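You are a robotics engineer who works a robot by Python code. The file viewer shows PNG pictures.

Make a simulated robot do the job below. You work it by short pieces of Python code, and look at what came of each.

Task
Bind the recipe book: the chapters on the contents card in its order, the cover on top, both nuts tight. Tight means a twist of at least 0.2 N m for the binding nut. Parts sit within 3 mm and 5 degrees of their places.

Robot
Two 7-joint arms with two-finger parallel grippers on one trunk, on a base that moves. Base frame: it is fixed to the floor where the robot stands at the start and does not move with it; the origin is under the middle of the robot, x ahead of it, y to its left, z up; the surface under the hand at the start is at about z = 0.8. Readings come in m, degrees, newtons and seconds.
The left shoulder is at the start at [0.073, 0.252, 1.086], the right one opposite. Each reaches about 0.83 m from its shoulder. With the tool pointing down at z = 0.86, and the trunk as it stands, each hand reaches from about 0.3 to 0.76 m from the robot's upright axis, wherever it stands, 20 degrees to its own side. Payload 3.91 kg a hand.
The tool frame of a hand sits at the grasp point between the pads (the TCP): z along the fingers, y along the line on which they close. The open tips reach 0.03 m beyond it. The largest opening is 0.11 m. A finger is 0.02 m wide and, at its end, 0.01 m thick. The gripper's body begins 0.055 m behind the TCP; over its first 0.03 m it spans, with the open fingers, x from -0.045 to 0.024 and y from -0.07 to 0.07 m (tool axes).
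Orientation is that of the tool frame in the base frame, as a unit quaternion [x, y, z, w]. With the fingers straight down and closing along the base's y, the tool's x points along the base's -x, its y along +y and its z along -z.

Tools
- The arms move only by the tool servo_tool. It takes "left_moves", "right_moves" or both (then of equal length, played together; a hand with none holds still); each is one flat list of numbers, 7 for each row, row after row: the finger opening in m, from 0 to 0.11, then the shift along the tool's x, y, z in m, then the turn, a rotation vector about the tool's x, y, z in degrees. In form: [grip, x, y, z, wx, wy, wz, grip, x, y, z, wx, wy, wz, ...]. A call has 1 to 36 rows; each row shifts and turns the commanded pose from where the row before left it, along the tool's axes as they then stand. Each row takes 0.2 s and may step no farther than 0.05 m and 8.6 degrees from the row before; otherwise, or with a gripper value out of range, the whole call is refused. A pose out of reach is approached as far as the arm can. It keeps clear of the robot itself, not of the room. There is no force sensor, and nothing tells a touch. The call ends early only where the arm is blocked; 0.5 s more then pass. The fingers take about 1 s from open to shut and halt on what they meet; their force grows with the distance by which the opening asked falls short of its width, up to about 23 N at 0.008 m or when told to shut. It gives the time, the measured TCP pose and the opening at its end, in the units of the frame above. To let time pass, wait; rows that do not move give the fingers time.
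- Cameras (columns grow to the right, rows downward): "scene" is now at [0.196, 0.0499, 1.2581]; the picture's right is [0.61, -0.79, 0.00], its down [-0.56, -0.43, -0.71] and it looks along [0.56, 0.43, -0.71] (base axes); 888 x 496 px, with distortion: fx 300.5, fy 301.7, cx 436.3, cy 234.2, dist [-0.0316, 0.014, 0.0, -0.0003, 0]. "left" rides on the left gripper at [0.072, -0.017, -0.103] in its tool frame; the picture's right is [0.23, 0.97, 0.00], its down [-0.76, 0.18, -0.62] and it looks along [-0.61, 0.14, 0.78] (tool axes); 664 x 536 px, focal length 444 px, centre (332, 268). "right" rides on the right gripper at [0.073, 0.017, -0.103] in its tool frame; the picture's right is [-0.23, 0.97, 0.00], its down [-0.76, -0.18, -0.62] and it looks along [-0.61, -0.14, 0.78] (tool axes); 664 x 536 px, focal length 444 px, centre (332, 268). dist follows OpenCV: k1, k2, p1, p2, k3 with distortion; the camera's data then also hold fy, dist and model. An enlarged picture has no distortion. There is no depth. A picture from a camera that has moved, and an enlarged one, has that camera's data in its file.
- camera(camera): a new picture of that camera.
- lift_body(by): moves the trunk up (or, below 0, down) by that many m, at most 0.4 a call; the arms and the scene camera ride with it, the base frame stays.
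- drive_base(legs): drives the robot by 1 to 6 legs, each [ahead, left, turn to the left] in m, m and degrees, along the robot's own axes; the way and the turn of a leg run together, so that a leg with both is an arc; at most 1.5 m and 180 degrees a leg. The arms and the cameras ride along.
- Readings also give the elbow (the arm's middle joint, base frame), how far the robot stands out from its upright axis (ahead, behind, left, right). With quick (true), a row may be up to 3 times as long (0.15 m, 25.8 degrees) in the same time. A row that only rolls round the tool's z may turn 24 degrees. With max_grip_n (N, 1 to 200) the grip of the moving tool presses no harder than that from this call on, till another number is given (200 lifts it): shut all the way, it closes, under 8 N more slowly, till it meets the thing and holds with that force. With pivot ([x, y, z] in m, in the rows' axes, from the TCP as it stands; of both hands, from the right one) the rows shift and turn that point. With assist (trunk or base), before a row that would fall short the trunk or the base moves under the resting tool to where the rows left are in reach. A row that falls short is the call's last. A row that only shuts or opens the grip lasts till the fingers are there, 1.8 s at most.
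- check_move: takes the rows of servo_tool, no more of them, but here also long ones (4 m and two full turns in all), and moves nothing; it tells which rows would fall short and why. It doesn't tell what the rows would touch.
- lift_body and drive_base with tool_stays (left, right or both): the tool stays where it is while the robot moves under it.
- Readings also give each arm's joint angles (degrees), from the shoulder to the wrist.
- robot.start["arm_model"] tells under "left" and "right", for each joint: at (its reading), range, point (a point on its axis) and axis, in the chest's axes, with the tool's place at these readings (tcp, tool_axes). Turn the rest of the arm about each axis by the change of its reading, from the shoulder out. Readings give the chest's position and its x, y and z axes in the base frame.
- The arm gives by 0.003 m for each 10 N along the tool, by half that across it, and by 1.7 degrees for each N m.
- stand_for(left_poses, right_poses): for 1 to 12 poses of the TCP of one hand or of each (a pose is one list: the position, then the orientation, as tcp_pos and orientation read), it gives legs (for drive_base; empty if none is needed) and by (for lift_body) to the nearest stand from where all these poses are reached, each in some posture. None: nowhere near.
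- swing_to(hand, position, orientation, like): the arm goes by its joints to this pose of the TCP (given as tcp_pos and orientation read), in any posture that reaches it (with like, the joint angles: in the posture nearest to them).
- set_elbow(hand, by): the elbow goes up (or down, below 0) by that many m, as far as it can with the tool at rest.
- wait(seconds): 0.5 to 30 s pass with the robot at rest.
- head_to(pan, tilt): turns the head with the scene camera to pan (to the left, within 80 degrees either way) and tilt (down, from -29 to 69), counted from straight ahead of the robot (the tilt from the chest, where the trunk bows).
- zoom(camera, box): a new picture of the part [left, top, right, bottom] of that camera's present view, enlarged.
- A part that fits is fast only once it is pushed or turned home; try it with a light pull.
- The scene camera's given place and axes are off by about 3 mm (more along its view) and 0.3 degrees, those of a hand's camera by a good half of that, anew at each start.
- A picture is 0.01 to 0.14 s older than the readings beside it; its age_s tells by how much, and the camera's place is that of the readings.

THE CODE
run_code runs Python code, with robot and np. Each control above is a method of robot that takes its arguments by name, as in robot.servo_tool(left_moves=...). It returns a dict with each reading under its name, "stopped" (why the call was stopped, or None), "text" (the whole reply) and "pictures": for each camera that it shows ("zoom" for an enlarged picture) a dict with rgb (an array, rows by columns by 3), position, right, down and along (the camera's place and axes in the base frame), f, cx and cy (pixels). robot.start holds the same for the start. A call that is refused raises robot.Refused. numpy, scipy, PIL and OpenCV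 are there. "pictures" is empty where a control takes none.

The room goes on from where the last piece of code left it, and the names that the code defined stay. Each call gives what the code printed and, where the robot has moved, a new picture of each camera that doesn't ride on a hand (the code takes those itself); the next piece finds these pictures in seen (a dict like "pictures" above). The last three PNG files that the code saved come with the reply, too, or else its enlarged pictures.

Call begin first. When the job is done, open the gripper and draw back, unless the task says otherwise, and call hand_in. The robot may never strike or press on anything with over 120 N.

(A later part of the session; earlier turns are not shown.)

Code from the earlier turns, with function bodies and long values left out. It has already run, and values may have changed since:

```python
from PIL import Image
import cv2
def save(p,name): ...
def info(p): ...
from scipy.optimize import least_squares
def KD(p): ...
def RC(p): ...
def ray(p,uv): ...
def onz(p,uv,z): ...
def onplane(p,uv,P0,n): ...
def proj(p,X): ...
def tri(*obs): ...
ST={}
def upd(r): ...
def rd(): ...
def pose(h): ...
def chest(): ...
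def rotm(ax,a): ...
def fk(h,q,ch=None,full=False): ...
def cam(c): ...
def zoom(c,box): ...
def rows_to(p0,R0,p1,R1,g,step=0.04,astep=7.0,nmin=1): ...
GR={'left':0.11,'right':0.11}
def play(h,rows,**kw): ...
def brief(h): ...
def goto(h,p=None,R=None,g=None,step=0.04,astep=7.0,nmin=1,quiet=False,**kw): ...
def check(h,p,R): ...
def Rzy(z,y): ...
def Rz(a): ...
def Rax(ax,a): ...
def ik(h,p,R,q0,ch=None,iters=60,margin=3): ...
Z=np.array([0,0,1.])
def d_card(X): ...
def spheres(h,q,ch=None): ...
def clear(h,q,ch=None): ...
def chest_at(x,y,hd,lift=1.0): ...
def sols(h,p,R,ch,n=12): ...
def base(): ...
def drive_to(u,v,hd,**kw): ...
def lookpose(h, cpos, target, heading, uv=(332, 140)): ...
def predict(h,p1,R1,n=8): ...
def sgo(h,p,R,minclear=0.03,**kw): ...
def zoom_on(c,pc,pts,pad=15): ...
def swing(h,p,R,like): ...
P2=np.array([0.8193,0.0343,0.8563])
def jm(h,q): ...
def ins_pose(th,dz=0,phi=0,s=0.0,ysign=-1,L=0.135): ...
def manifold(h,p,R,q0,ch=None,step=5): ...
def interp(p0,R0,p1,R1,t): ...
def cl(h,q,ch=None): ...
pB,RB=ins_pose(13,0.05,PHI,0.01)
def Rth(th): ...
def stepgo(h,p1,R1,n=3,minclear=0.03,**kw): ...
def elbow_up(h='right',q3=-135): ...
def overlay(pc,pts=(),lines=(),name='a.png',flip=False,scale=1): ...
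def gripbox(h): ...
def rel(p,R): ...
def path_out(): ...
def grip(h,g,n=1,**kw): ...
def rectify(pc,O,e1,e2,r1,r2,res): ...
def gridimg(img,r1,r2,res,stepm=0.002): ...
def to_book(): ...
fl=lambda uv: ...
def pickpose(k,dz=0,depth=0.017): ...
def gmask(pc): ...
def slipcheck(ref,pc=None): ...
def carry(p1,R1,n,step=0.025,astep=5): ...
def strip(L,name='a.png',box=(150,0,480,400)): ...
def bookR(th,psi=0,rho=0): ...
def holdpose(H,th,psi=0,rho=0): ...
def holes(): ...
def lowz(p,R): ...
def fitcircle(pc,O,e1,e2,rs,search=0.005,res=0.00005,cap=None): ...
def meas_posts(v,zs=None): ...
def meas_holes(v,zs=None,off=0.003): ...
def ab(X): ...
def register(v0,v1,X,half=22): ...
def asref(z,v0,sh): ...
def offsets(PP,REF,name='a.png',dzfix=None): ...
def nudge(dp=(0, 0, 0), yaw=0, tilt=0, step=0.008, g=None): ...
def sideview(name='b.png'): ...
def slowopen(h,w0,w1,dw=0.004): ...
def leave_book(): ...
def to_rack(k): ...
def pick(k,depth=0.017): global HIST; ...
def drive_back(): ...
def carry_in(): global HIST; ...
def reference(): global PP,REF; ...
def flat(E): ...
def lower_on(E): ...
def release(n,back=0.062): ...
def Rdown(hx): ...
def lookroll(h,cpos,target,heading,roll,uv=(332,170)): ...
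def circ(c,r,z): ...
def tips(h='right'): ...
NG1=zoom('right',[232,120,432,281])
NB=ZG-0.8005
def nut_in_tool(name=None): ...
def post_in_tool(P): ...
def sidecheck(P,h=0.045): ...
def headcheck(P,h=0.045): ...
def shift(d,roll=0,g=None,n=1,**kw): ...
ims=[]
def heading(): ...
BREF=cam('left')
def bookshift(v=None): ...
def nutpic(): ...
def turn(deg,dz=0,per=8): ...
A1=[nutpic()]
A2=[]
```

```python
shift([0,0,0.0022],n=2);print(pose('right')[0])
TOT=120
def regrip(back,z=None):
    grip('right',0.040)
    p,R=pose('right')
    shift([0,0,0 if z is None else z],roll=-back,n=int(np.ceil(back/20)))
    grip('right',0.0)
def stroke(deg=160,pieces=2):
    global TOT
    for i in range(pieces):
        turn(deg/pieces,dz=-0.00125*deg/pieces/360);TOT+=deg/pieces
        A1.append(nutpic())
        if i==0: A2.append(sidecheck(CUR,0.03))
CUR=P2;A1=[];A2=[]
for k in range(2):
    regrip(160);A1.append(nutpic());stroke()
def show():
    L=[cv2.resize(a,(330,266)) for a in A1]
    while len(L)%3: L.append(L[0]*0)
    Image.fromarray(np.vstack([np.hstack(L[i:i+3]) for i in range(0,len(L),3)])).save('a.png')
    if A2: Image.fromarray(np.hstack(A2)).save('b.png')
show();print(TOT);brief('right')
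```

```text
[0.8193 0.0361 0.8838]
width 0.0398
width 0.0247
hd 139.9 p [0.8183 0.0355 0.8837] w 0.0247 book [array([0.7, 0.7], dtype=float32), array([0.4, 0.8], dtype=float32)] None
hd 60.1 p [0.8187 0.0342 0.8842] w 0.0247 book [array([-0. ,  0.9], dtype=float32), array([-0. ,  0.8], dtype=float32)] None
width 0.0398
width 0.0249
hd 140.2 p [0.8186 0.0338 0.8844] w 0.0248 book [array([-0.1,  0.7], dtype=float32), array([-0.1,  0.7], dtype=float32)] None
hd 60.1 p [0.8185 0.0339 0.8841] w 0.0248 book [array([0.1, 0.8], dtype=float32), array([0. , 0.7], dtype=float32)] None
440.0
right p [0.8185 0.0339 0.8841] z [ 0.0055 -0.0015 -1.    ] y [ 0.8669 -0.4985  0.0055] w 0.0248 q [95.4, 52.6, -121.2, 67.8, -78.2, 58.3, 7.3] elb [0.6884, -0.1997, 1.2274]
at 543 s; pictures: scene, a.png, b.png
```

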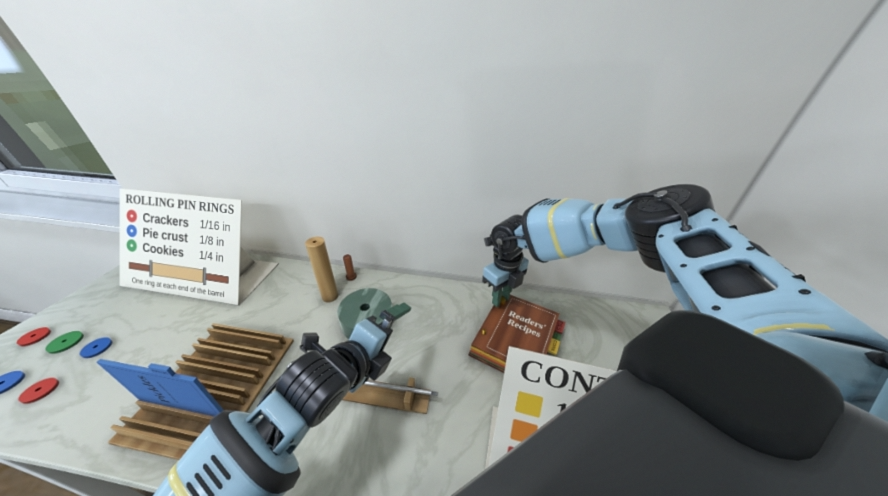

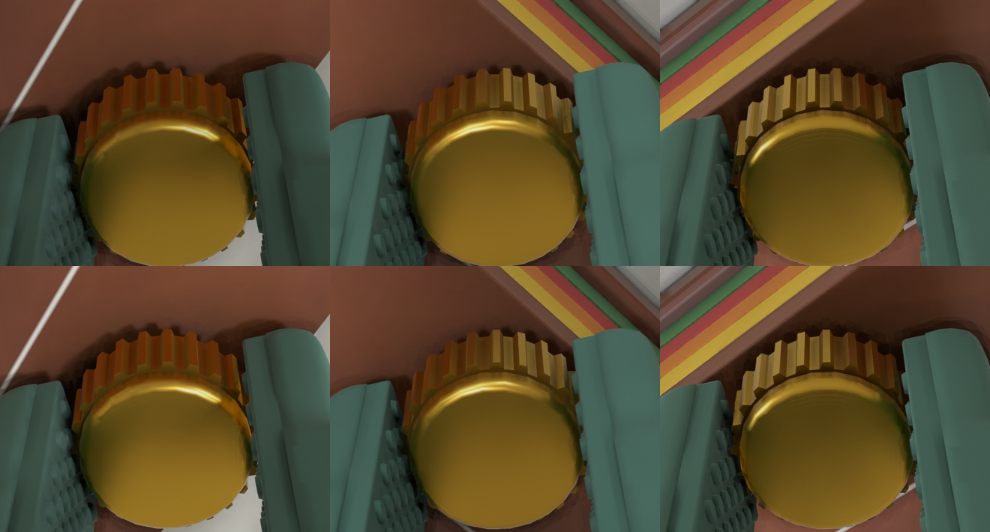

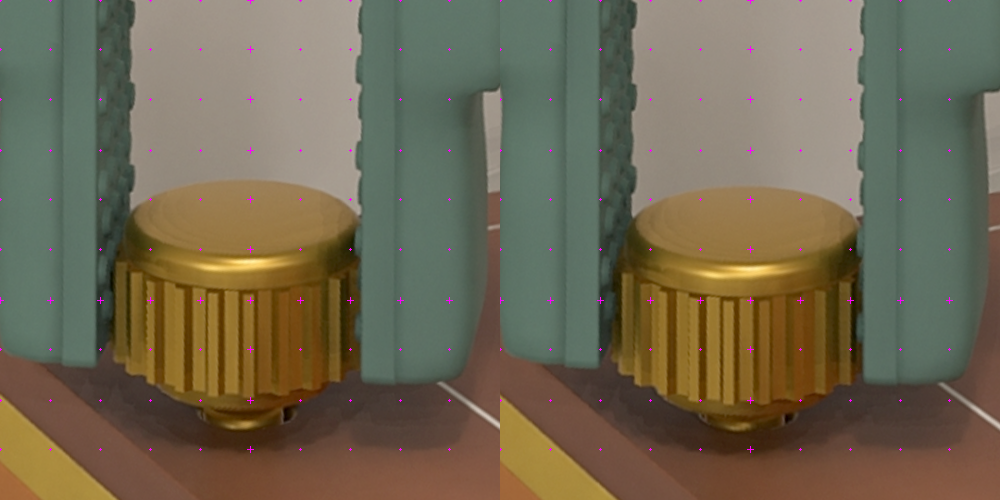

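```python
def booked():
    b=bookshift();return b[0] is None or np.abs(b[0]).max()>3
def stroke(deg=160,pieces=4):
    global TOT
    for i in range(pieces):
        turn(deg/pieces,dz=-0.00125*deg/pieces/360);TOT+=deg/pieces
        if i in(1,pieces-1): A1.append(nutpic())
        if i==1: A2.append(sidecheck(CUR,0.03))
        if booked(): print('BOOK MOVES');return False
    return True
A1=[];A2=[]
for k in range(3):
    regrip(160,-0.0005);A1.append(nutpic())
    if not stroke(): break
show();print(TOT)
```

```text
width 0.0392
width 0.0251
hd 179.8 p [0.8193 0.0343 0.881 ] w 0.0251 book [array([-0.2,  0.9], dtype=float32), array([-0.2,  0.7], dtype=float32)] None
hd 140.0 p [0.8192 0.0341 0.8809] w 0.0251 book [array([-0.1,  0.8], dtype=float32), array([-0.1,  0.7], dtype=float32)] None
hd 100.1 p [0.8191 0.034  0.8808] w 0.0251 book [array([-0.1,  0.9], dtype=float32), array([-0. ,  0.8], dtype=float32)] None
hd 60.4 p [0.8199 0.0337 0.8818] w 0.0251 book [array([0.2, 0.9], dtype=float32), array([0.1, 1.1], dtype=float32)] None
width 0.0401
width 0.0249
hd 179.9 p [0.8197 0.0351 0.8816] w 0.0248 book [array([0.2, 0.6], dtype=float32), array([0. , 0.8], dtype=float32)] None
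hd 139.9 p [0.8197 0.0351 0.8815] w 0.0248 book [array([0.5, 0.6], dtype=float32), array([0.2, 0.8], dtype=float32)] None
hd 100.1 p [0.8197 0.0352 0.8814] w 0.0248 book [array([1.3, 0.4], dtype=float32), array([0.9, 0.5], dtype=float32)] None
hd 60.2 p [0.8183 0.0349 0.8797] w 0.0248 book [array([-0.1,  0.8], dtype=float32), array([-0.1,  0.8], dtype=float32)] None
width 0.0396
width 0.0244
hd 180.1 p [0.8189 0.0351 0.8802] w 0.0244 book [array([0.3, 0.6], dtype=float32), array([0.1, 0.8], dtype=float32)] None
hd 139.9 p [0.8189 0.0352 0.8801] w 0.0244 book [array([0.3, 0.6], dtype=float32), array([0.1, 0.8], dtype=float32)] None
hd 100.0 p [0.819  0.0353 0.8799] w 0.0244 book [array([0. , 0.8], dtype=float32), array([-0.1,  0.9], dtype=float32)] None
hd 59.8 p [0.8191 0.0341 0.8802] w 0.0244 book [array([0.4, 0.5], dtype=float32), array([-0. ,  1.1], dtype=float32)] None
920.0
at 573 s; pictures: scene, a.png, b.png
```

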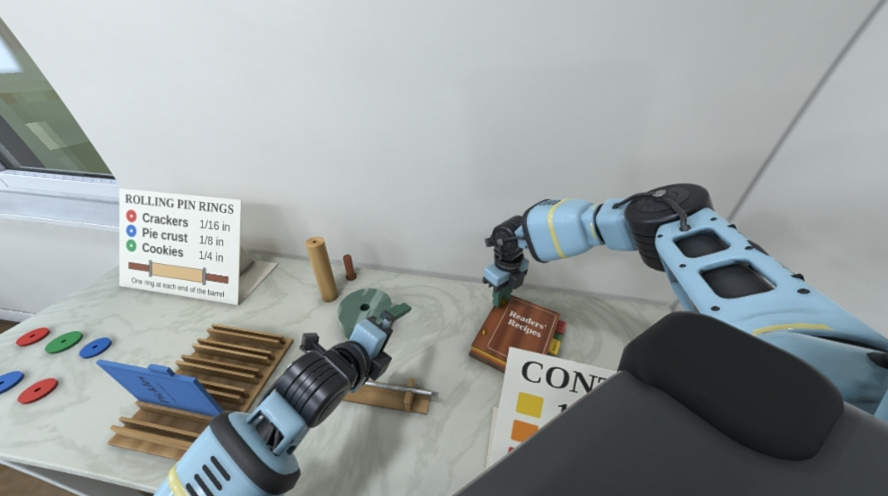

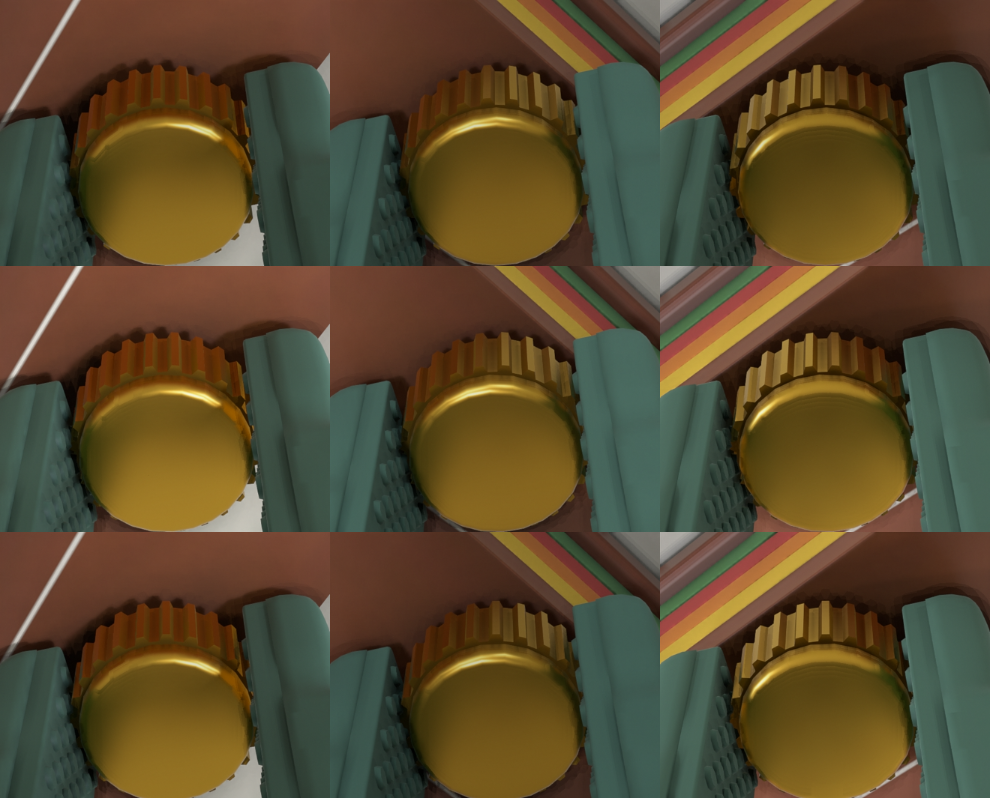

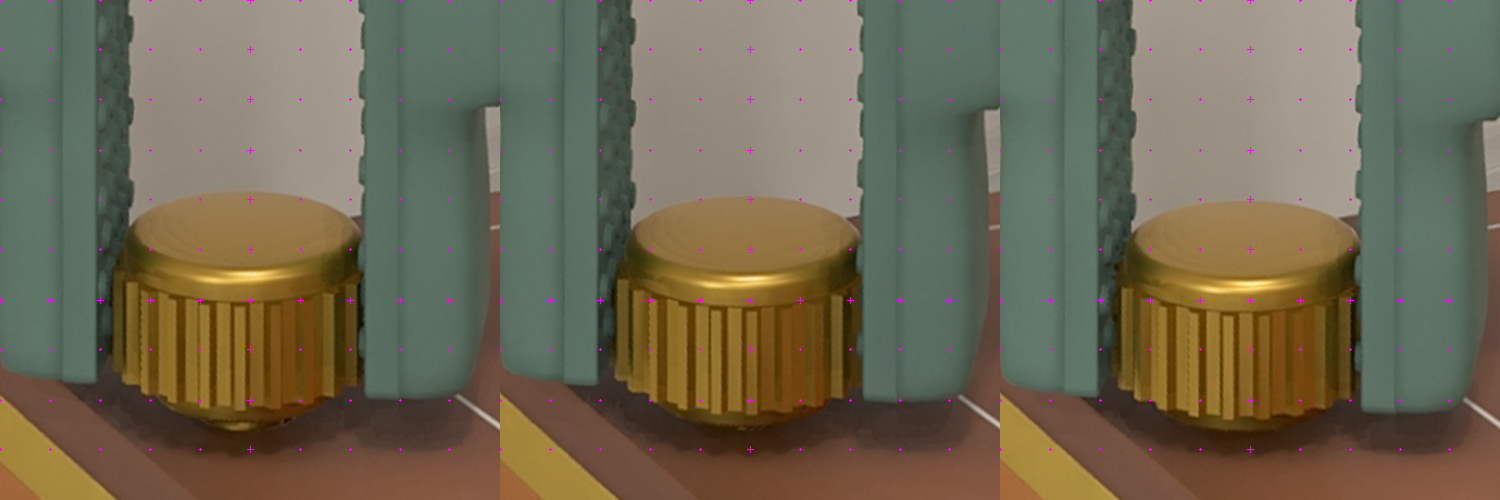

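```python
def ribphase():
    z=zoom('right',[262,130,402,243]);p,R=pose('right')
    g=cv2.cvtColor(z['rgb'],cv2.COLOR_RGB2GRAY).astype(np.float32)
    # in fixed picture coordinates: arc over the rib band
    t=np.radians(np.linspace(-42,42,169));prof=0
    for rr,yy in((0,0),(0,-12),(0,-24)):
        X=333+196*np.sin(t);Y=345+yy-150*np.cos(t)
        prof=prof+cv2.remap(g,X[None].astype(np.float32),Y[None].astype(np.float32),cv2.INTER_LINEAR)[0]
    return z,prof
def fine(deg,step=10):
    global TOT
    for i in range(int(round(deg/step))):
        turn(step,dz=-0.00125*step/360,per=5);TOT+=step
        z,prof=ribphase();RB.append(z['rgb'][120:250,170:500])
        if booked(): print('BOOK MOVES');return False
    return True
def showribs(name='a.png',cols=4):
    L=list(RB)
    while len(L)%cols: L.append(L[0]*0)
    n=len(L)//cols
    im=np.hstack([np.vstack(L[i*n:(i+1)*n]) for i in range(cols)])
    im=np.clip(255*(im/255.)**0.7,0,255).astype(np.uint8)
    for c in range(cols): im[::6,c*330+165]=(255,0,255)
    Image.fromarray(im).save(name)
A1=[];A2=[]
regrip(160,0.0);A1.append(nutpic());ok=stroke();show();print(TOT)
if ok:
    regrip(160,0.0);RB=[];ok=fine(160);showribs('c.png');print(TOT)
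```

```text
width 0.0393
width 0.0249
hd 180.0 p [0.8189 0.0338 0.8813] w 0.025 book [array([0.7, 0.3], dtype=float32), array([0.2, 0.8], dtype=float32)] None
hd 140.1 p [0.819  0.0341 0.8812] w 0.025 book [array([0.3, 0.5], dtype=float32), array([-0. ,  0.8], dtype=float32)] None
hd 99.8 p [0.8195 0.0346 0.8811] w 0.025 book [array([0.5, 0.3], dtype=float32), array([0.1, 0.8], dtype=float32)] None
hd 59.8 p [0.8198 0.0346 0.881 ] w 0.025 book [array([0.4, 0.4], dtype=float32), array([0.1, 0.8], dtype=float32)] None
1080.0
width 0.0402
width 0.0248
hd 210.3 p [0.8186 0.0346 0.8799] w 0.0248 book [array([0.4, 0.8], dtype=float32), array([0.1, 1. ], dtype=float32)] None
hd 200.2 p [0.8186 0.0345 0.8799] w 0.0248 book [array([0.4, 0.7], dtype=float32), array([0.1, 1. ], dtype=float32)] None
hd 189.9 p [0.8187 0.0345 0.8798] w 0.0248 book [array([0.4, 0.5], dtype=float32), array([0.1, 0.7], dtype=float32)] None
hd 180.0 p [0.8187 0.0345 0.8798] w 0.0248 book [array([0.3, 0.5], dtype=float32), array([0. , 0.8], dtype=float32)] None
hd 170.0 p [0.8187 0.0345 0.8798] w 0.0248 book [array([-0.2,  0.7], dtype=float32), array([-0.3,  0.9], dtype=float32)] None
hd 160.0 p [0.8187 0.0344 0.8797] w 0.0248 book [array([0.4, 0.4], dtype=float32), array([0.1, 0.8], dtype=float32)] None
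hd 149.9 p [0.8187 0.0344 0.8797] w 0.0248 book [array([0.1, 0.6], dtype=float32), array([-0.1,  0.8], dtype=float32)] None
hd 140.1 p [0.8186 0.0343 0.8797] w 0.0248 book [array([0. , 0.6], dtype=float32), array([-0.2,  0.8], dtype=float32)] None
hd 129.9 p [0.8186 0.0343 0.8796] w 0.0248 book [array([0.4, 0.6], dtype=float32), array([0.1, 0.9], dtype=float32)] None
hd 119.8 p [0.8185 0.0343 0.8796] w 0.0248 book [array([0.4, 0.6], dtype=float32), array([0.3, 0.9], dtype=float32)] None
hd 110.2 p [0.8185 0.0348 0.8796] w 0.0248 book [array([0.9, 0.2], dtype=float32), array([0.6, 0.4], dtype=float32)] None
hd 100.1 p [0.8184 0.0348 0.8795] w 0.0248 book [array([0.3, 0.4], dtype=float32), array([0.2, 0.5], dtype=float32)] None
hd 89.9 p [0.8184 0.0348 0.8795] w 0.0248 book [array([0.4, 0.4], dtype=float32), array([0.2, 0.6], dtype=float32)] None
hd 80.0 p [0.8183 0.0348 0.8795] w 0.0248 book [array([0.3, 0.5], dtype=float32), array([0.2, 0.5], dtype=float32)] None
hd 69.8 p [0.8183 0.0348 0.8794] w 0.0248 book [array([0.3, 0.5], dtype=float32), array([0.2, 0.5], dtype=float32)] None
hd 59.9 p [0.8183 0.0349 0.8794] w 0.0248 book [array([-0. ,  0.5], dtype=float32), array([-0.1,  0.6], dtype=float32)] None
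1240.0
at 597 s; pictures: scene, a.png, b.png, c.png
```

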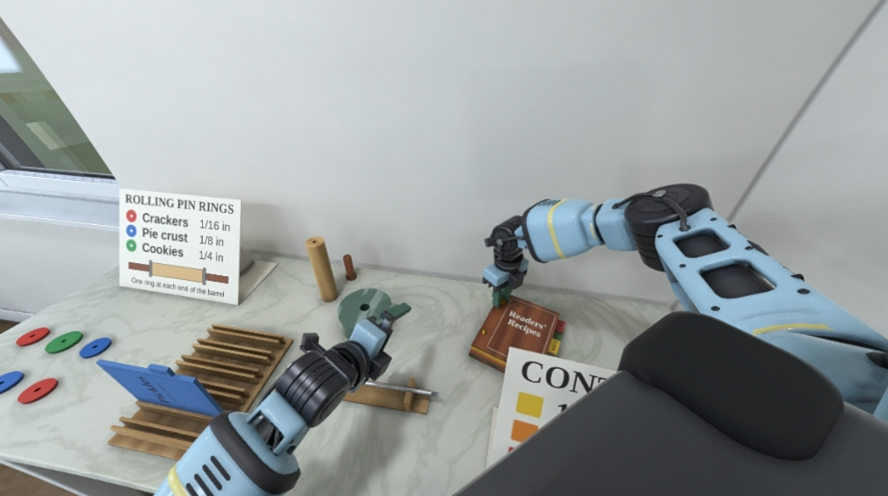

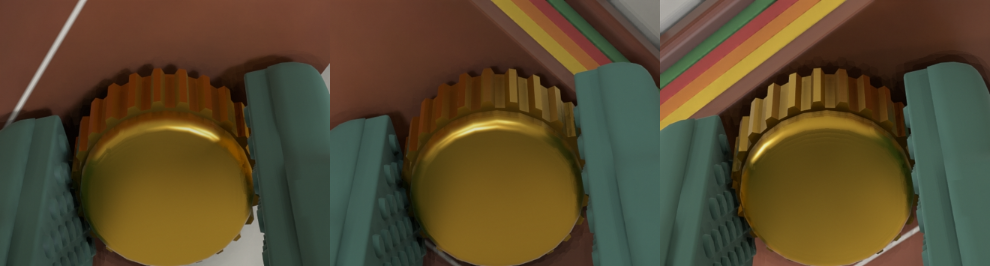

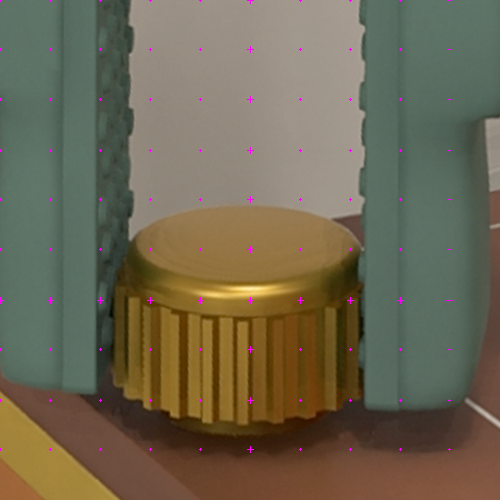

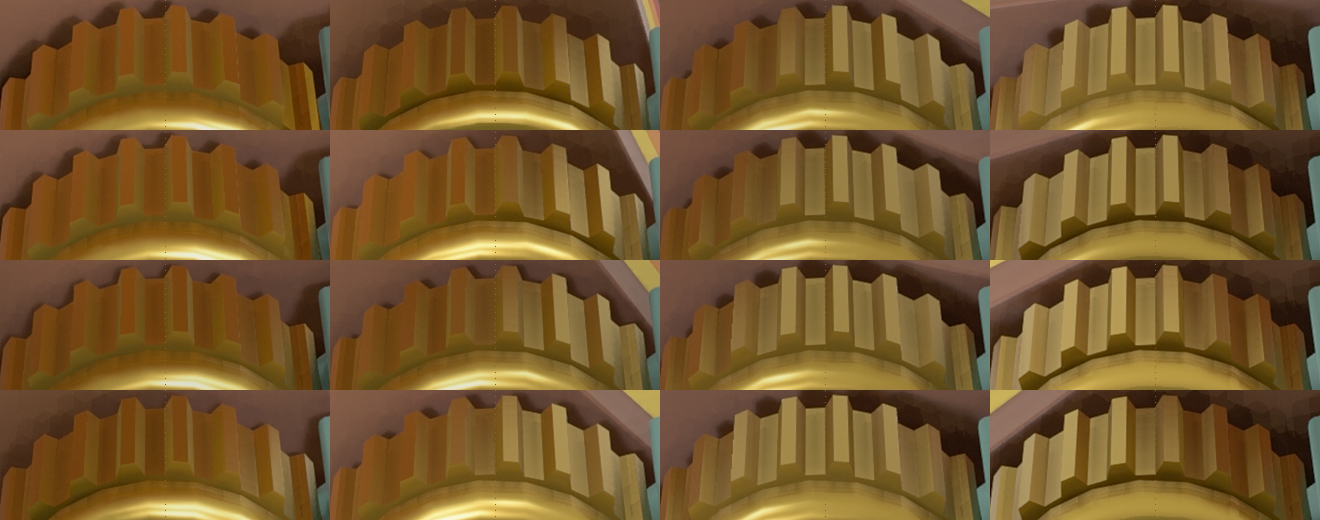

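```python
def ribshift(a,b):
    f=lambda x:cv2.GaussianBlur(np.abs(cv2.Sobel(cv2.GaussianBlur(np.log(cv2.cvtColor(x,cv2.COLOR_RGB2GRAY).astype(np.float32)+10),(0,0),1),cv2.CV_32F,1,0)),(0,0),1.2)
    A=f(a)[:100,70:260];B=f(b)[:100,44:286]
    c=cv2.matchTemplate(B,A,cv2.TM_CCOEFF_NORMED)[0];return int(c.argmax())-26,round(float(c.max()),2)
def fine(deg,step=10,maxslip=2):
    global TOT
    z,prof=ribphase();RB.append(z['rgb'][120:250,170:500]);ns=0
    for i in range(int(round(deg/step))):
        turn(step,dz=-0.00125*step/360,per=5);TOT+=step
        z,prof=ribphase();RB.append(z['rgb'][120:250,170:500])
        s,c=ribshift(RB[-2],RB[-1]);print('   rib shift px',s,c)
        if booked(): print('BOOK MOVES');return False
        ns+=abs(s)>=4
        if ns>=maxslip: print('SLIP');return False
    return True
regrip(160,0.0);RB=[];ok=fine(160);showribs('c.png');print(TOT);save(cam('left'),'b.png')
```

```text
width 0.04
width 0.0247
hd 210.1 p [0.8194 0.0349 0.8803] w 0.0247 book [array([0.4, 0.2], dtype=float32), array([0.2, 0.4], dtype=float32)] None
   rib shift px 0 0.91
hd 200.0 p [0.8193 0.035  0.8803] w 0.0247 book [array([0.4, 0.2], dtype=float32), array([0.2, 0.4], dtype=float32)] None
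   rib shift px 0 0.89
hd 190.1 p [0.8192 0.0351 0.8803] w 0.0247 book [array([0.3, 0.3], dtype=float32), array([0.1, 0.4], dtype=float32)] None
   rib shift px 0 0.91
hd 180.2 p [0.8192 0.0352 0.8802] w 0.0247 book [array([0.3, 0.3], dtype=float32), array([0.2, 0.4], dtype=float32)] None
   rib shift px 0 0.73
hd 170.1 p [0.8192 0.0353 0.8802] w 0.0247 book [array([0.3, 0.3], dtype=float32), array([0.1, 0.4], dtype=float32)] None
   rib shift px 0 0.86
hd 160.3 p [0.8182 0.035  0.8809] w 0.0247 book [array([0.3, 0.3], dtype=float32), array([0.1, 0.4], dtype=float32)] None
   rib shift px 0 0.87
hd 150.2 p [0.8183 0.0351 0.8809] w 0.0247 book [array([0.3, 0.5], dtype=float32), array([0.1, 0.6], dtype=float32)] None
   rib shift px -1 0.87
hd 140.0 p [0.8185 0.035  0.8808] w 0.0248 book [array([0.4, 0.5], dtype=float32), array([0. , 0.5], dtype=float32)] None
   rib shift px -2 0.91
hd 130.3 p [0.8186 0.0351 0.8808] w 0.0248 book [array([0.4, 0.4], dtype=float32), array([0.1, 0.5], dtype=float32)] None
   rib shift px -2 0.89
hd 120.0 p [0.8186 0.0351 0.8808] w 0.0248 book [array([0.2, 0.3], dtype=float32), array([0.1, 0.4], dtype=float32)] None
   rib shift px 0 0.93
hd 110.1 p [0.8187 0.0352 0.8807] w 0.0248 book [array([0.3, 0.5], dtype=float32), array([0.1, 0.6], dtype=float32)] None
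   rib shift px -3 0.92
hd 100.3 p [0.8189 0.0361 0.8808] w 0.0248 book [array([0. , 0.8], dtype=float32), array([-0. ,  0.8], dtype=float32)] None
   rib shift px 0 0.95
hd 90.3 p [0.8189 0.0361 0.8808] w 0.0248 book [array([0.2, 0.7], dtype=float32), array([0. , 0.7], dtype=float32)] None
   rib shift px -1 0.95
hd 80.0 p [0.819  0.0361 0.8808] w 0.0248 book [array([1.2, 0.3], dtype=float32), array([0.7, 0.4], dtype=float32)] None
   rib shift px -2 0.93
hd 70.3 p [0.819  0.0359 0.8808] w 0.0248 book [array([0.4, 0.6], dtype=float32), array([0.1, 0.7], dtype=float32)] None
   rib shift px -1 0.94
hd 60.4 p [0.819  0.0358 0.8807] w 0.0248 book [array([0.6, 0.6], dtype=float32), array([0.2, 0.8], dtype=float32)] None
   rib shift px -4 0.9
1400.0
at 614 s; pictures: scene, c.png, b.png
```

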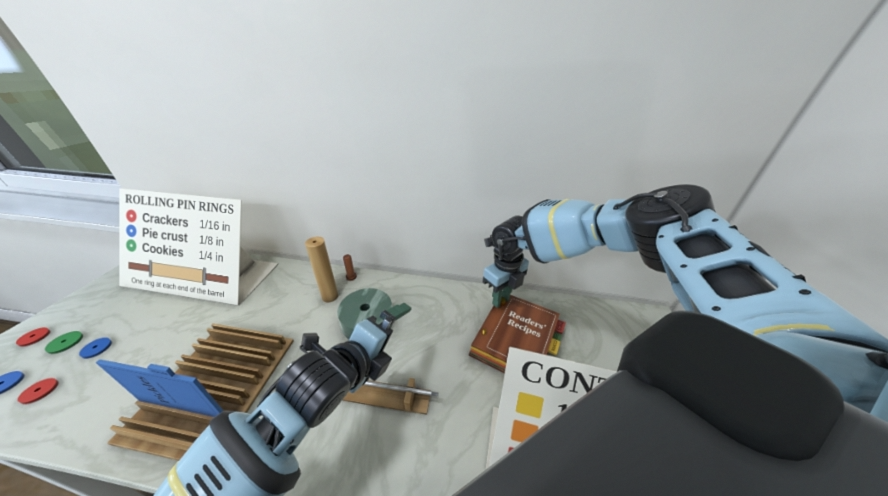

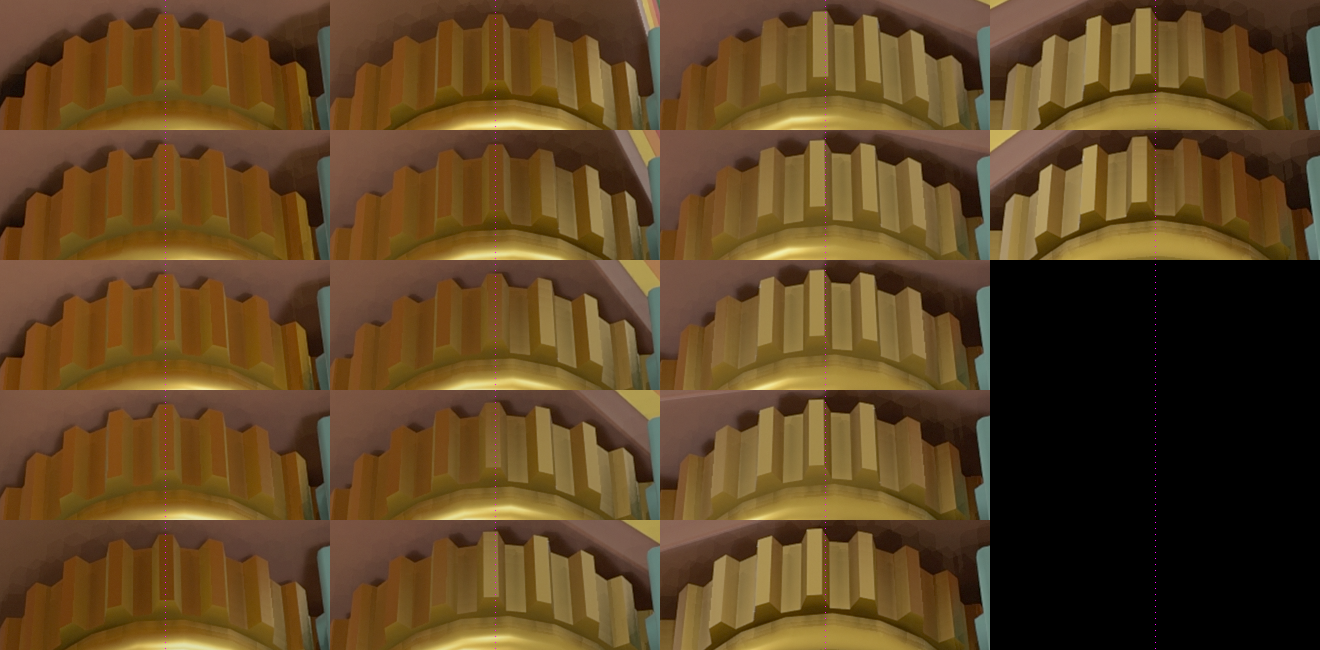

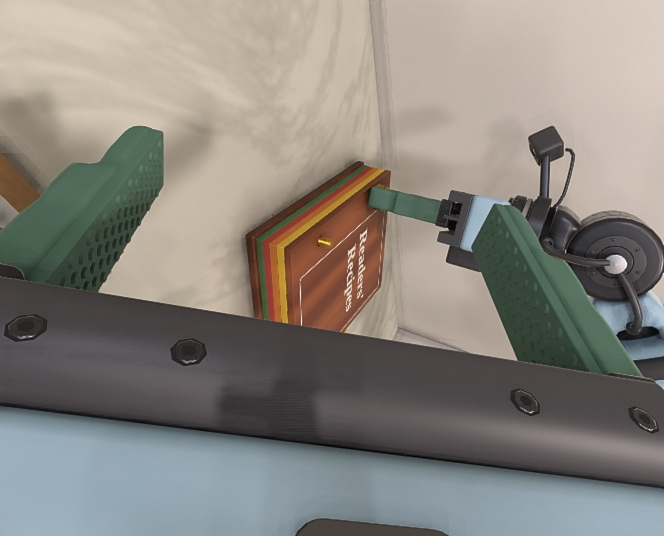

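```python
regrip(160,0.0);RB=[];ok=fine(160,maxslip=3);showribs('c.png');print(TOT);save(cam('left'),'b.png')
Image.fromarray(sidecheck(P2,0.03)).save('a.png')
```

```text
width 0.0407
width 0.0249
hd 210.1 p [0.8183 0.0355 0.8811] w 0.0249 book [array([0.3, 0.2], dtype=float32), array([-0. ,  0.2], dtype=float32)] None
   rib shift px 18 0.51
hd 200.4 p [0.8184 0.0356 0.8811] w 0.0245 book [array([0.1, 0.3], dtype=float32), array([-0.1,  0.3], dtype=float32)] None
   rib shift px -2 0.86
hd 190.7 p [0.8183 0.0356 0.8811] w 0.0245 book [array([0.1, 0.3], dtype=float32), array([-0.1,  0.4], dtype=float32)] None
   rib shift px -1 0.89
hd 180.6 p [0.8182 0.0357 0.8811] w 0.0245 book [array([0.1, 0.3], dtype=float32), array([-0.1,  0.3], dtype=float32)] None
   rib shift px -1 0.72
hd 170.1 p [0.8182 0.0358 0.881 ] w 0.0245 book [array([0.1, 0.4], dtype=float32), array([-0.1,  0.4], dtype=float32)] None
   rib shift px -1 0.83
hd 160.5 p [0.8181 0.0359 0.881 ] w 0.0245 book [array([0.2, 0.6], dtype=float32), array([-0.1,  0.5], dtype=float32)] None
   rib shift px -1 0.86
hd 150.3 p [0.8183 0.0358 0.881 ] w 0.0245 book [array([0.1, 0.5], dtype=float32), array([-0.2,  0.4], dtype=float32)] None
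   rib shift px -2 0.87
hd 140.5 p [0.8183 0.0359 0.881 ] w 0.0244 book [array([0.1, 0.4], dtype=float32), array([-0.2,  0.3], dtype=float32)] None
   rib shift px -2 0.9
hd 130.5 p [0.8185 0.0358 0.881 ] w 0.0244 book [array([0.2, 0.5], dtype=float32), array([-0.2,  0.5], dtype=float32)] None
   rib shift px -4 0.82
hd 120.2 p [0.8195 0.0345 0.8808] w 0.0249 book [array([0.1, 0.3], dtype=float32), array([-0.2,  0.3], dtype=float32)] None
   rib shift px 15 0.64
SLIP
1500.0
at 624 s; pictures: scene, c.png, b.png, a.png
```

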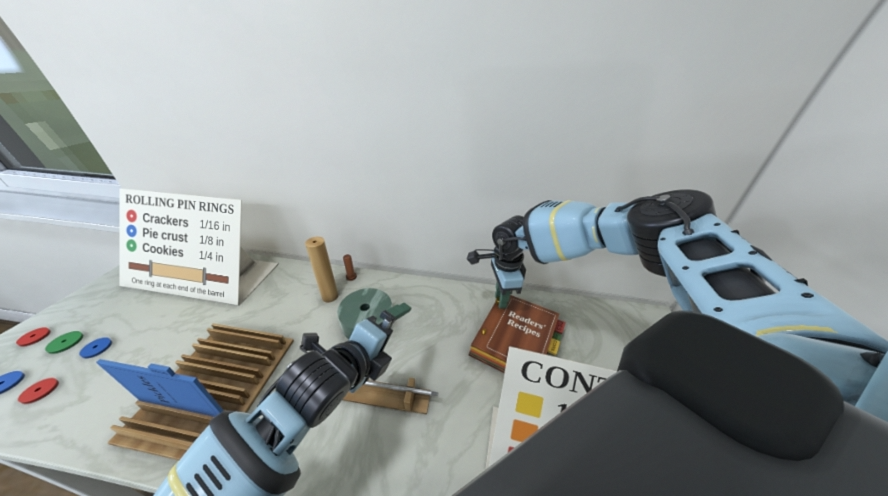

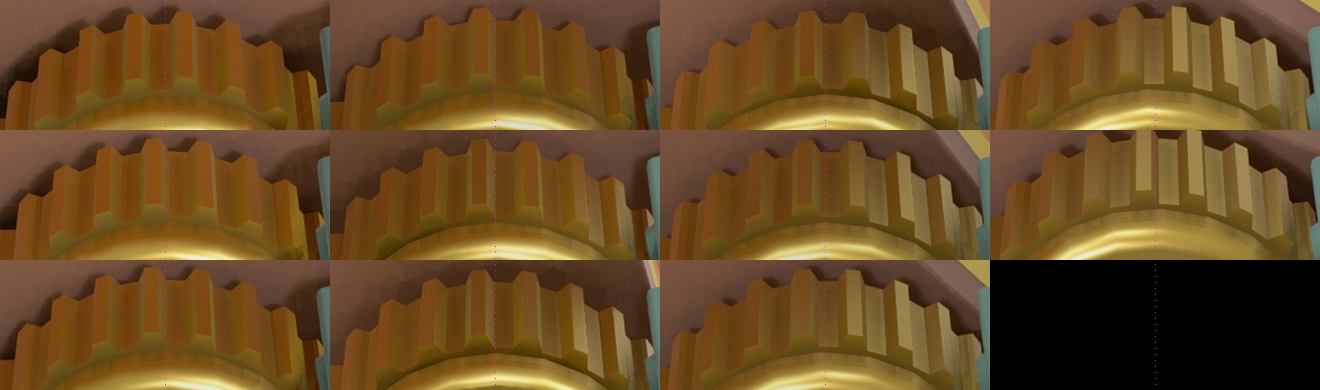

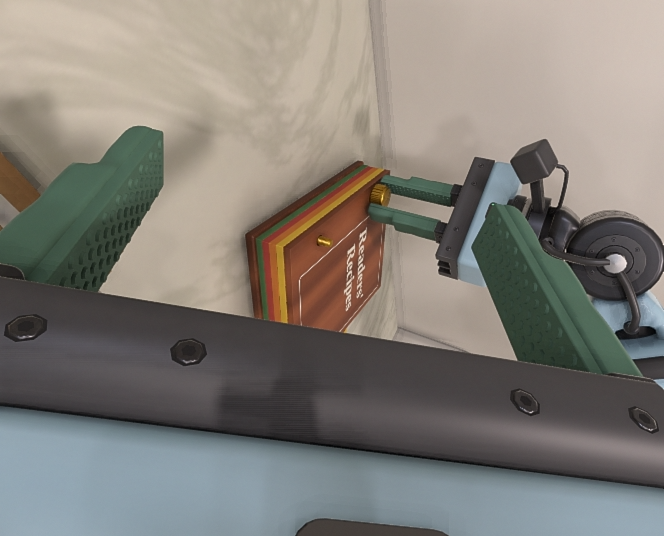

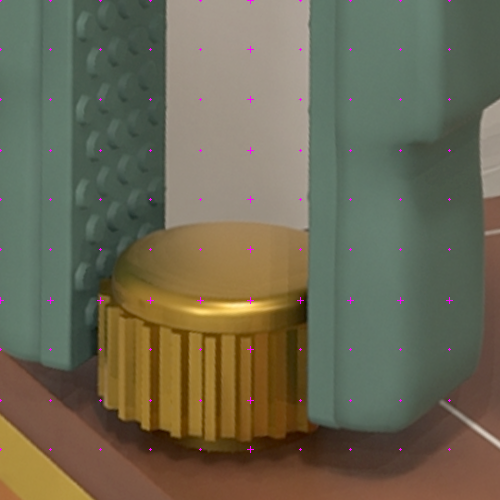

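```python
def twist_between(va,vb,zc=0.8465):
    # rotation about the vertical between two right-camera pictures (deg, + = tool turned clockwise from a to b)
    g=lambda v:cv2.GaussianBlur(cv2.cvtColor(v['rgb'],cv2.COLOR_RGB2GRAY).astype(np.float32),(0,0),1.0)
    A,B=g(va),g(vb)
    m=np.zeros(A.shape,np.uint8);m[6:135,8:656]=255;m[135:275,8:150]=255;m[135:250,520:656]=255
    pts=cv2.goodFeaturesToTrack(A,300,0.002,8,mask=m)
    gx=cv2.Sobel(A,cv2.CV_32F,1,0)/8;gy=cv2.Sobel(A,cv2.CV_32F,0,1)/8
    vv,uu=np.nonzero((m>0)&(np.hypot(gx,gy)>1.5))
    c=np.c_[(uu-va['cx'])/va['f'],(vv-va['cy'])/va['f'],np.ones(len(uu))]@RC(va).T
    o=np.array(va['position']);X=o+c*((zc-o[2])/c[:,2])[:,None]
    ctr=np.array([CUR[0],CUR[1],zc]);a=A[vv,uu]
    def res(x):
        Y=(X-ctr)@Rz(x[0]).T+ctr+np.array([x[1],x[2],x[3]])*1e-3
        cc=(Y-o)@RC(va);u=(va['f']*cc[:,0]/cc[:,2]+va['cx']);v=(va['f']*cc[:,1]/cc[:,2]+va['cy'])
        from scipy.ndimage import map_coordinates
        return map_coordinates(B,[v,u],order=1,mode='nearest')*x[4]+x[5]-a
    s=least_squares(res,[0,0,0,0,1,0],loss='soft_l1',f_scale=2,diff_step=None,x_scale=[.1,.2,.2,.2,.01,1])
    return np.round(s.x[:4],3),len(uu)
RB=[];ok=fine(40,maxslip=9)
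va=cam('right');ha=heading();wa=ST['right_width']
grip('right',0.040);vb=cam('right');print('heading',ha,heading(),'w',wa,'spring-back',twist_between(va,vb))
showribs('c.png');Image.fromarray(np.hstack([va['rgb'],vb['rgb']])).save('a.png')
```

```text
hd 110.0 p [0.8195 0.0343 0.8808] w 0.0246 book [array([0.1, 0.3], dtype=float32), array([-0.2,  0.3], dtype=float32)] None
   rib shift px 15 0.59
hd 100.5 p [0.8193 0.0349 0.8808] w 0.0246 book [array([0.2, 0.4], dtype=float32), array([-0.2,  0.4], dtype=float32)] None
   rib shift px -26 0.54
hd 90.3 p [0.8193 0.0347 0.8808] w 0.0247 book [array([0.1, 0.2], dtype=float32), array([-0.3,  0.3], dtype=float32)] None
   rib shift px -10 0.82
hd 80.4 p [0.8192 0.0346 0.8808] w 0.0252 book [array([0.1, 0.2], dtype=float32), array([-0.3,  0.3], dtype=float32)] None
   rib shift px 17 0.64
width 0.04
heading 80.43234371609257 79.77265709188026 w 0.0252 spring-back (array([ 0.594,  0.121, -0.056,  0.023]), 21447)
at 628 s; pictures: scene, c.png, a.png
```

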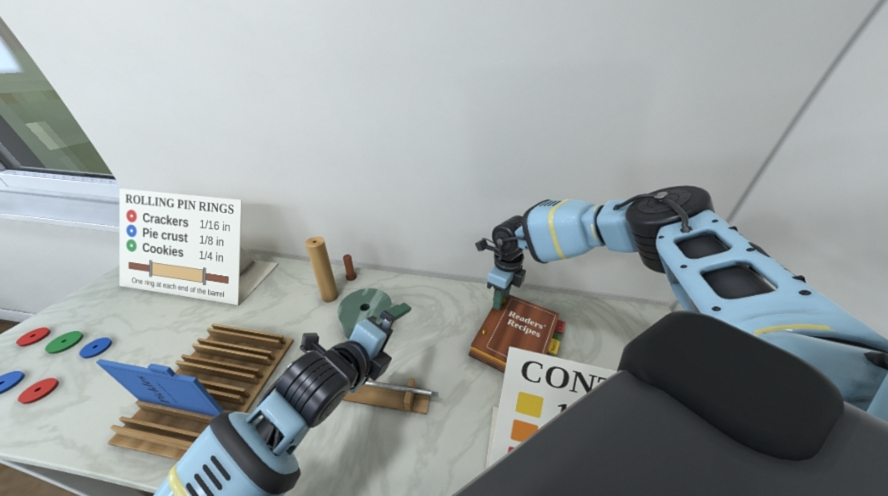

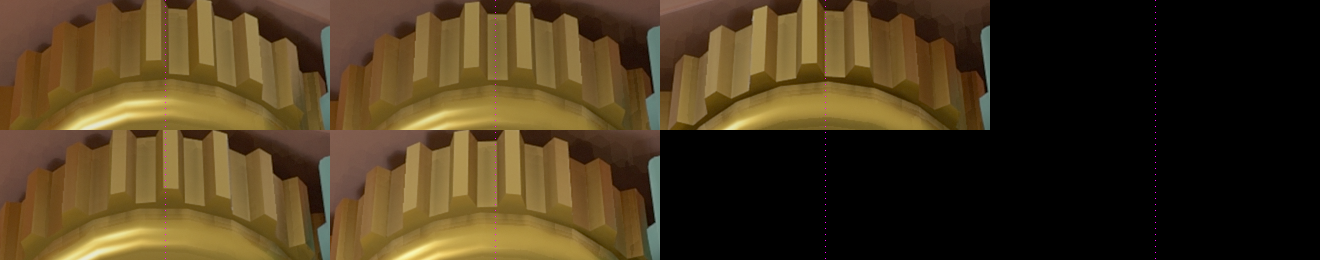

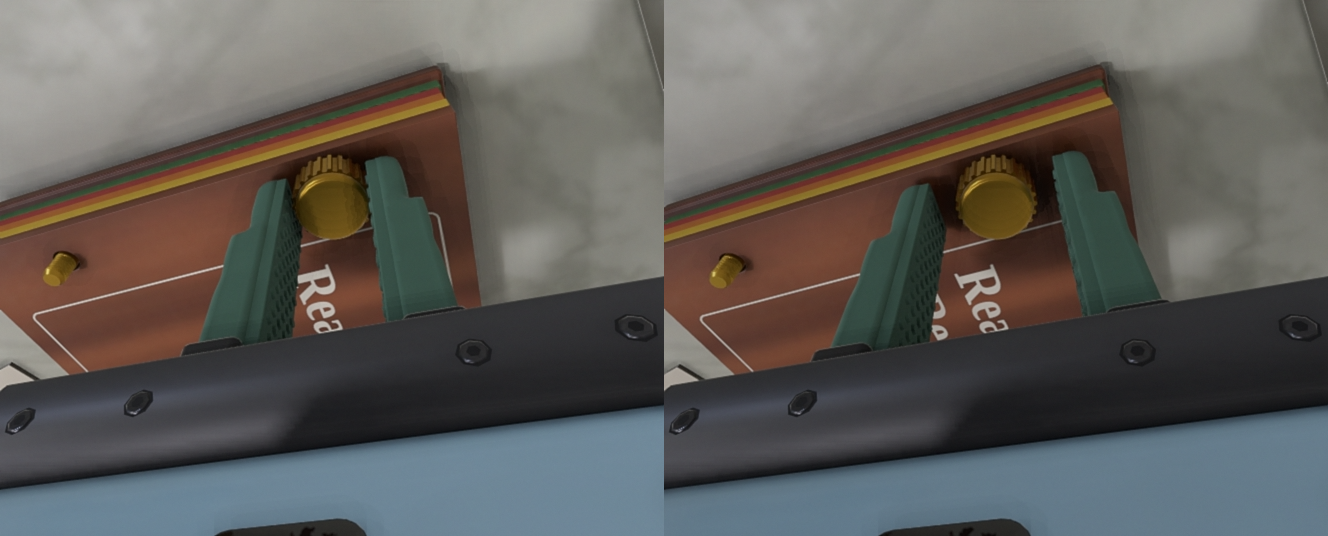

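```python
p,R=pose('right')
goto('right',p+0.05*Z,R,g=0.05,step=0.02,quiet=True)
sgo('right',(0.74,0.06,1.02),Rdown(170),minclear=-0.03)
p,R=pose('left')
LV1=(p+[-0.10,0.06,0.17],R)
sgo('left',*LV1)
LP2=(np.array([0.12,0.50,1.22]),Rz(50)@R)
sgo('left',*LP2)
N2=np.array([0.308,0.313,0])
ok=sgo('right',(0.55,0.2,1.06),Rdown(200)) and sgo('right',N2+[0,0,1.02],Rdown(225),g=0.06) and sgo('right',N2+[0,0,0.90],Rdown(225))
v=cam('right');save(v,'b.png')
```

```text
right err mm [ 0.5  0.9 -0.1] deg [0.12 0.1  0.24] q [111.5, 59.0, -116.1, 92.4, -83.6, 74.9, -84.4] w 0.0499
  clear {'card': 0.144, 'rwall': 0.2, 'bwall': 0.1}
left err mm [-0.3 -0.6  0.2] deg [0. 0. 0.] q [61.0, 23.0, -52.2, 119.2, 44.2, -65.5, -84.4] w 0.1101
  clear {'card': 0.299, 'rwall': 0.672, 'bwall': 0.43}
left err mm [ 0.8 -0.2  1.9] deg [ 0.14 -0.05 -0.26] q [45.9, 71.2, -17.3, 128.7, 52.0, -68.9, -64.5] w 0.1101
  clear {'card': 0.551, 'rwall': 0.672, 'bwall': 0.641}
right err mm [-0.2 -1.6  0.2] deg [ 0.15 -0.21  0.17] q [112.0, 32.3, -109.5, 95.9, -80.0, 76.7, -84.9] w 0.0499
  clear {'card': 0.165, 'rwall': 0.287, 'bwall': 0.225}
right err mm [-1.1 -0.6  0.6] deg [-0.26  0.02  0.18] q [103.7, -7.4, -105.3, 71.8, -79.7, 76.8, -92.9] w 0.06
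  clear {'card': 0.167, 'rwall': 0.287, 'bwall': 0.343}
right err mm [0.5 0.1 0.5] deg [0.06 0.15 0.03] q [91.4, -10.4, -112.4, 64.0, -87.0, 67.8, -95.0] w 0.06
  clear {'card': 0.122, 'rwall': 0.287, 'bwall': 0.359}
at 642 s; pictures: scene, b.png
```

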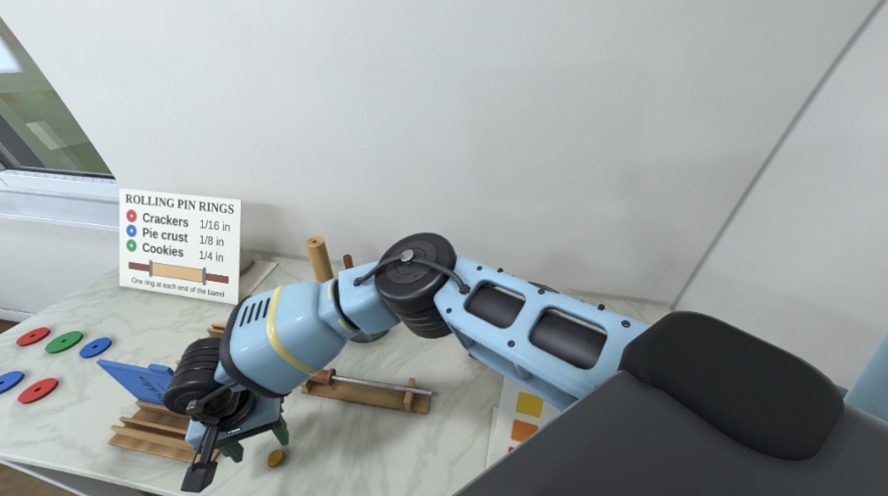

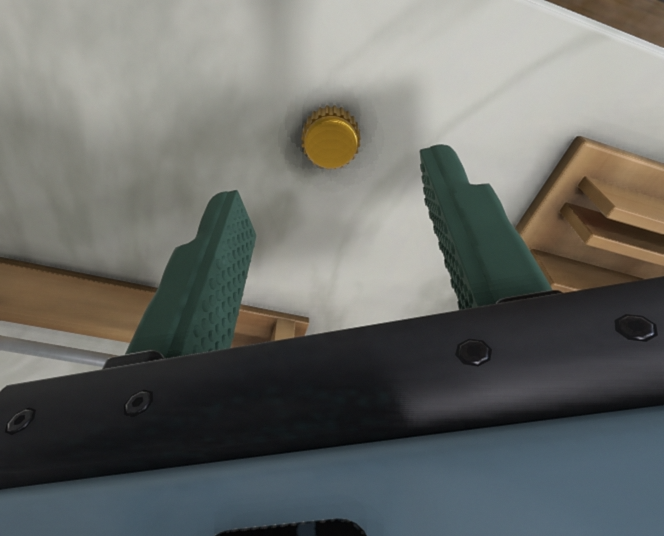

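```python
def nut_on_table(N,search=0.01):
    v=cam('right');p,R=pose('right');z=zoom_on('right',v,[N+0.812*Z],pad=75)
    X,r,im=fitcircle(z,np.array([N[0],N[1],0.8153]),R[:,1],-R[:,0],[0.0118,0.012,0.0122],search,res=0.0001)
    return X,R.T@(X-p),im
X,t,im1=nut_on_table(N2);print(X,t*1000)
R=Rdown(225);N2=flat(X-R@np.array([-0.00065,-0.00075,0]))
goto('right',N2+[0,0,0.86],R,g=0.045,step=0.02)
goto('right',N2+[0,0,0.838],R,step=0.008)
X,t,im2=nut_on_table(N2,0.004);print(X,t*1000)
Image.fromarray(np.hstack([im1,im2])).save('a.png')
```

```text
[0.3116 0.3146 0.8153] [-3.368  -1.3896 85.2009]
right err mm [-0.5 -0.1 -1.1] deg [0.06 0.15 0.03] q [86.5, -12.3, -114.3, 57.8, -88.6, 65.3, -97.9] w 0.0449
right err mm [-1.3  0.2 -0.2] deg [ 0.24 -0.27 -0.08] q [83.9, -13.6, -115.4, 54.3, -89.6, 64.0, -99.1] w 0.0449
[0.313  0.3153 0.8153] [-2.6767 -2.2908 22.5046]
at 644 s; pictures: scene, a.png
```

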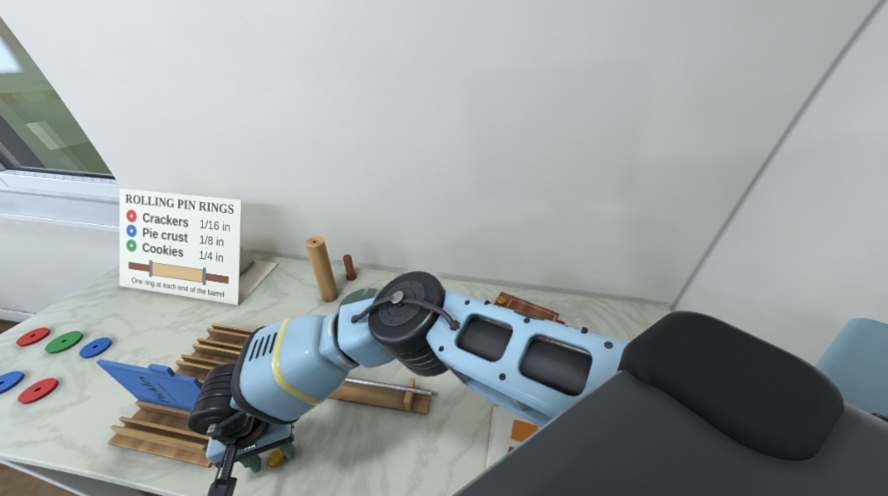

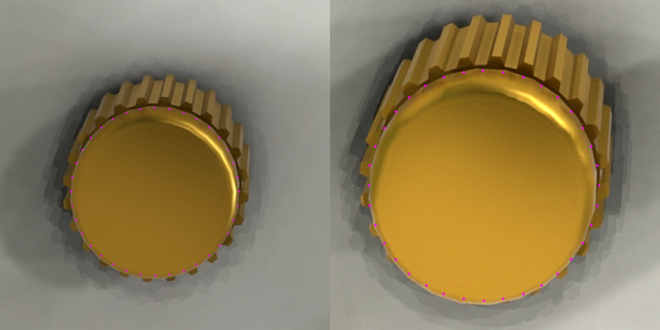

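```python
p,R=pose('right')
d=R@np.array([t[0]+0.00065,t[1]+0.00075,0]);d[2]=0.8335-p[2]
shift(d,n=2)
grip('right',0.0,2);brief('right');NB=pose('right')[0][2]-0.8005;print(NB)
a=zoom('right',[232,120,432,281])
shift([0,0,0.06],n=4)
b=zoom('right',[232,120,432,281])
nt,im1=nut_in_tool();print(nt*1000,ST['right_width'])
Image.fromarray(np.hstack([NG1['rgb'],a['rgb'],b['rgb']])).save('a.png')
```

```text
width 0.0252
right p [0.3132 0.3151 0.8325] z [ 0.0048  0.0041 -1.    ] y [-0.7061  0.7081 -0.0004] w 0.0252 q [83.4, -13.5, -115.6, 53.6, -89.6, 63.7, -99.8] elb [0.4468, 0.0703, 1.1575]
0.03200000000000003
[-1.1 -0.7 19.5] 0.0252
at 647 s; pictures: scene, a.png
```

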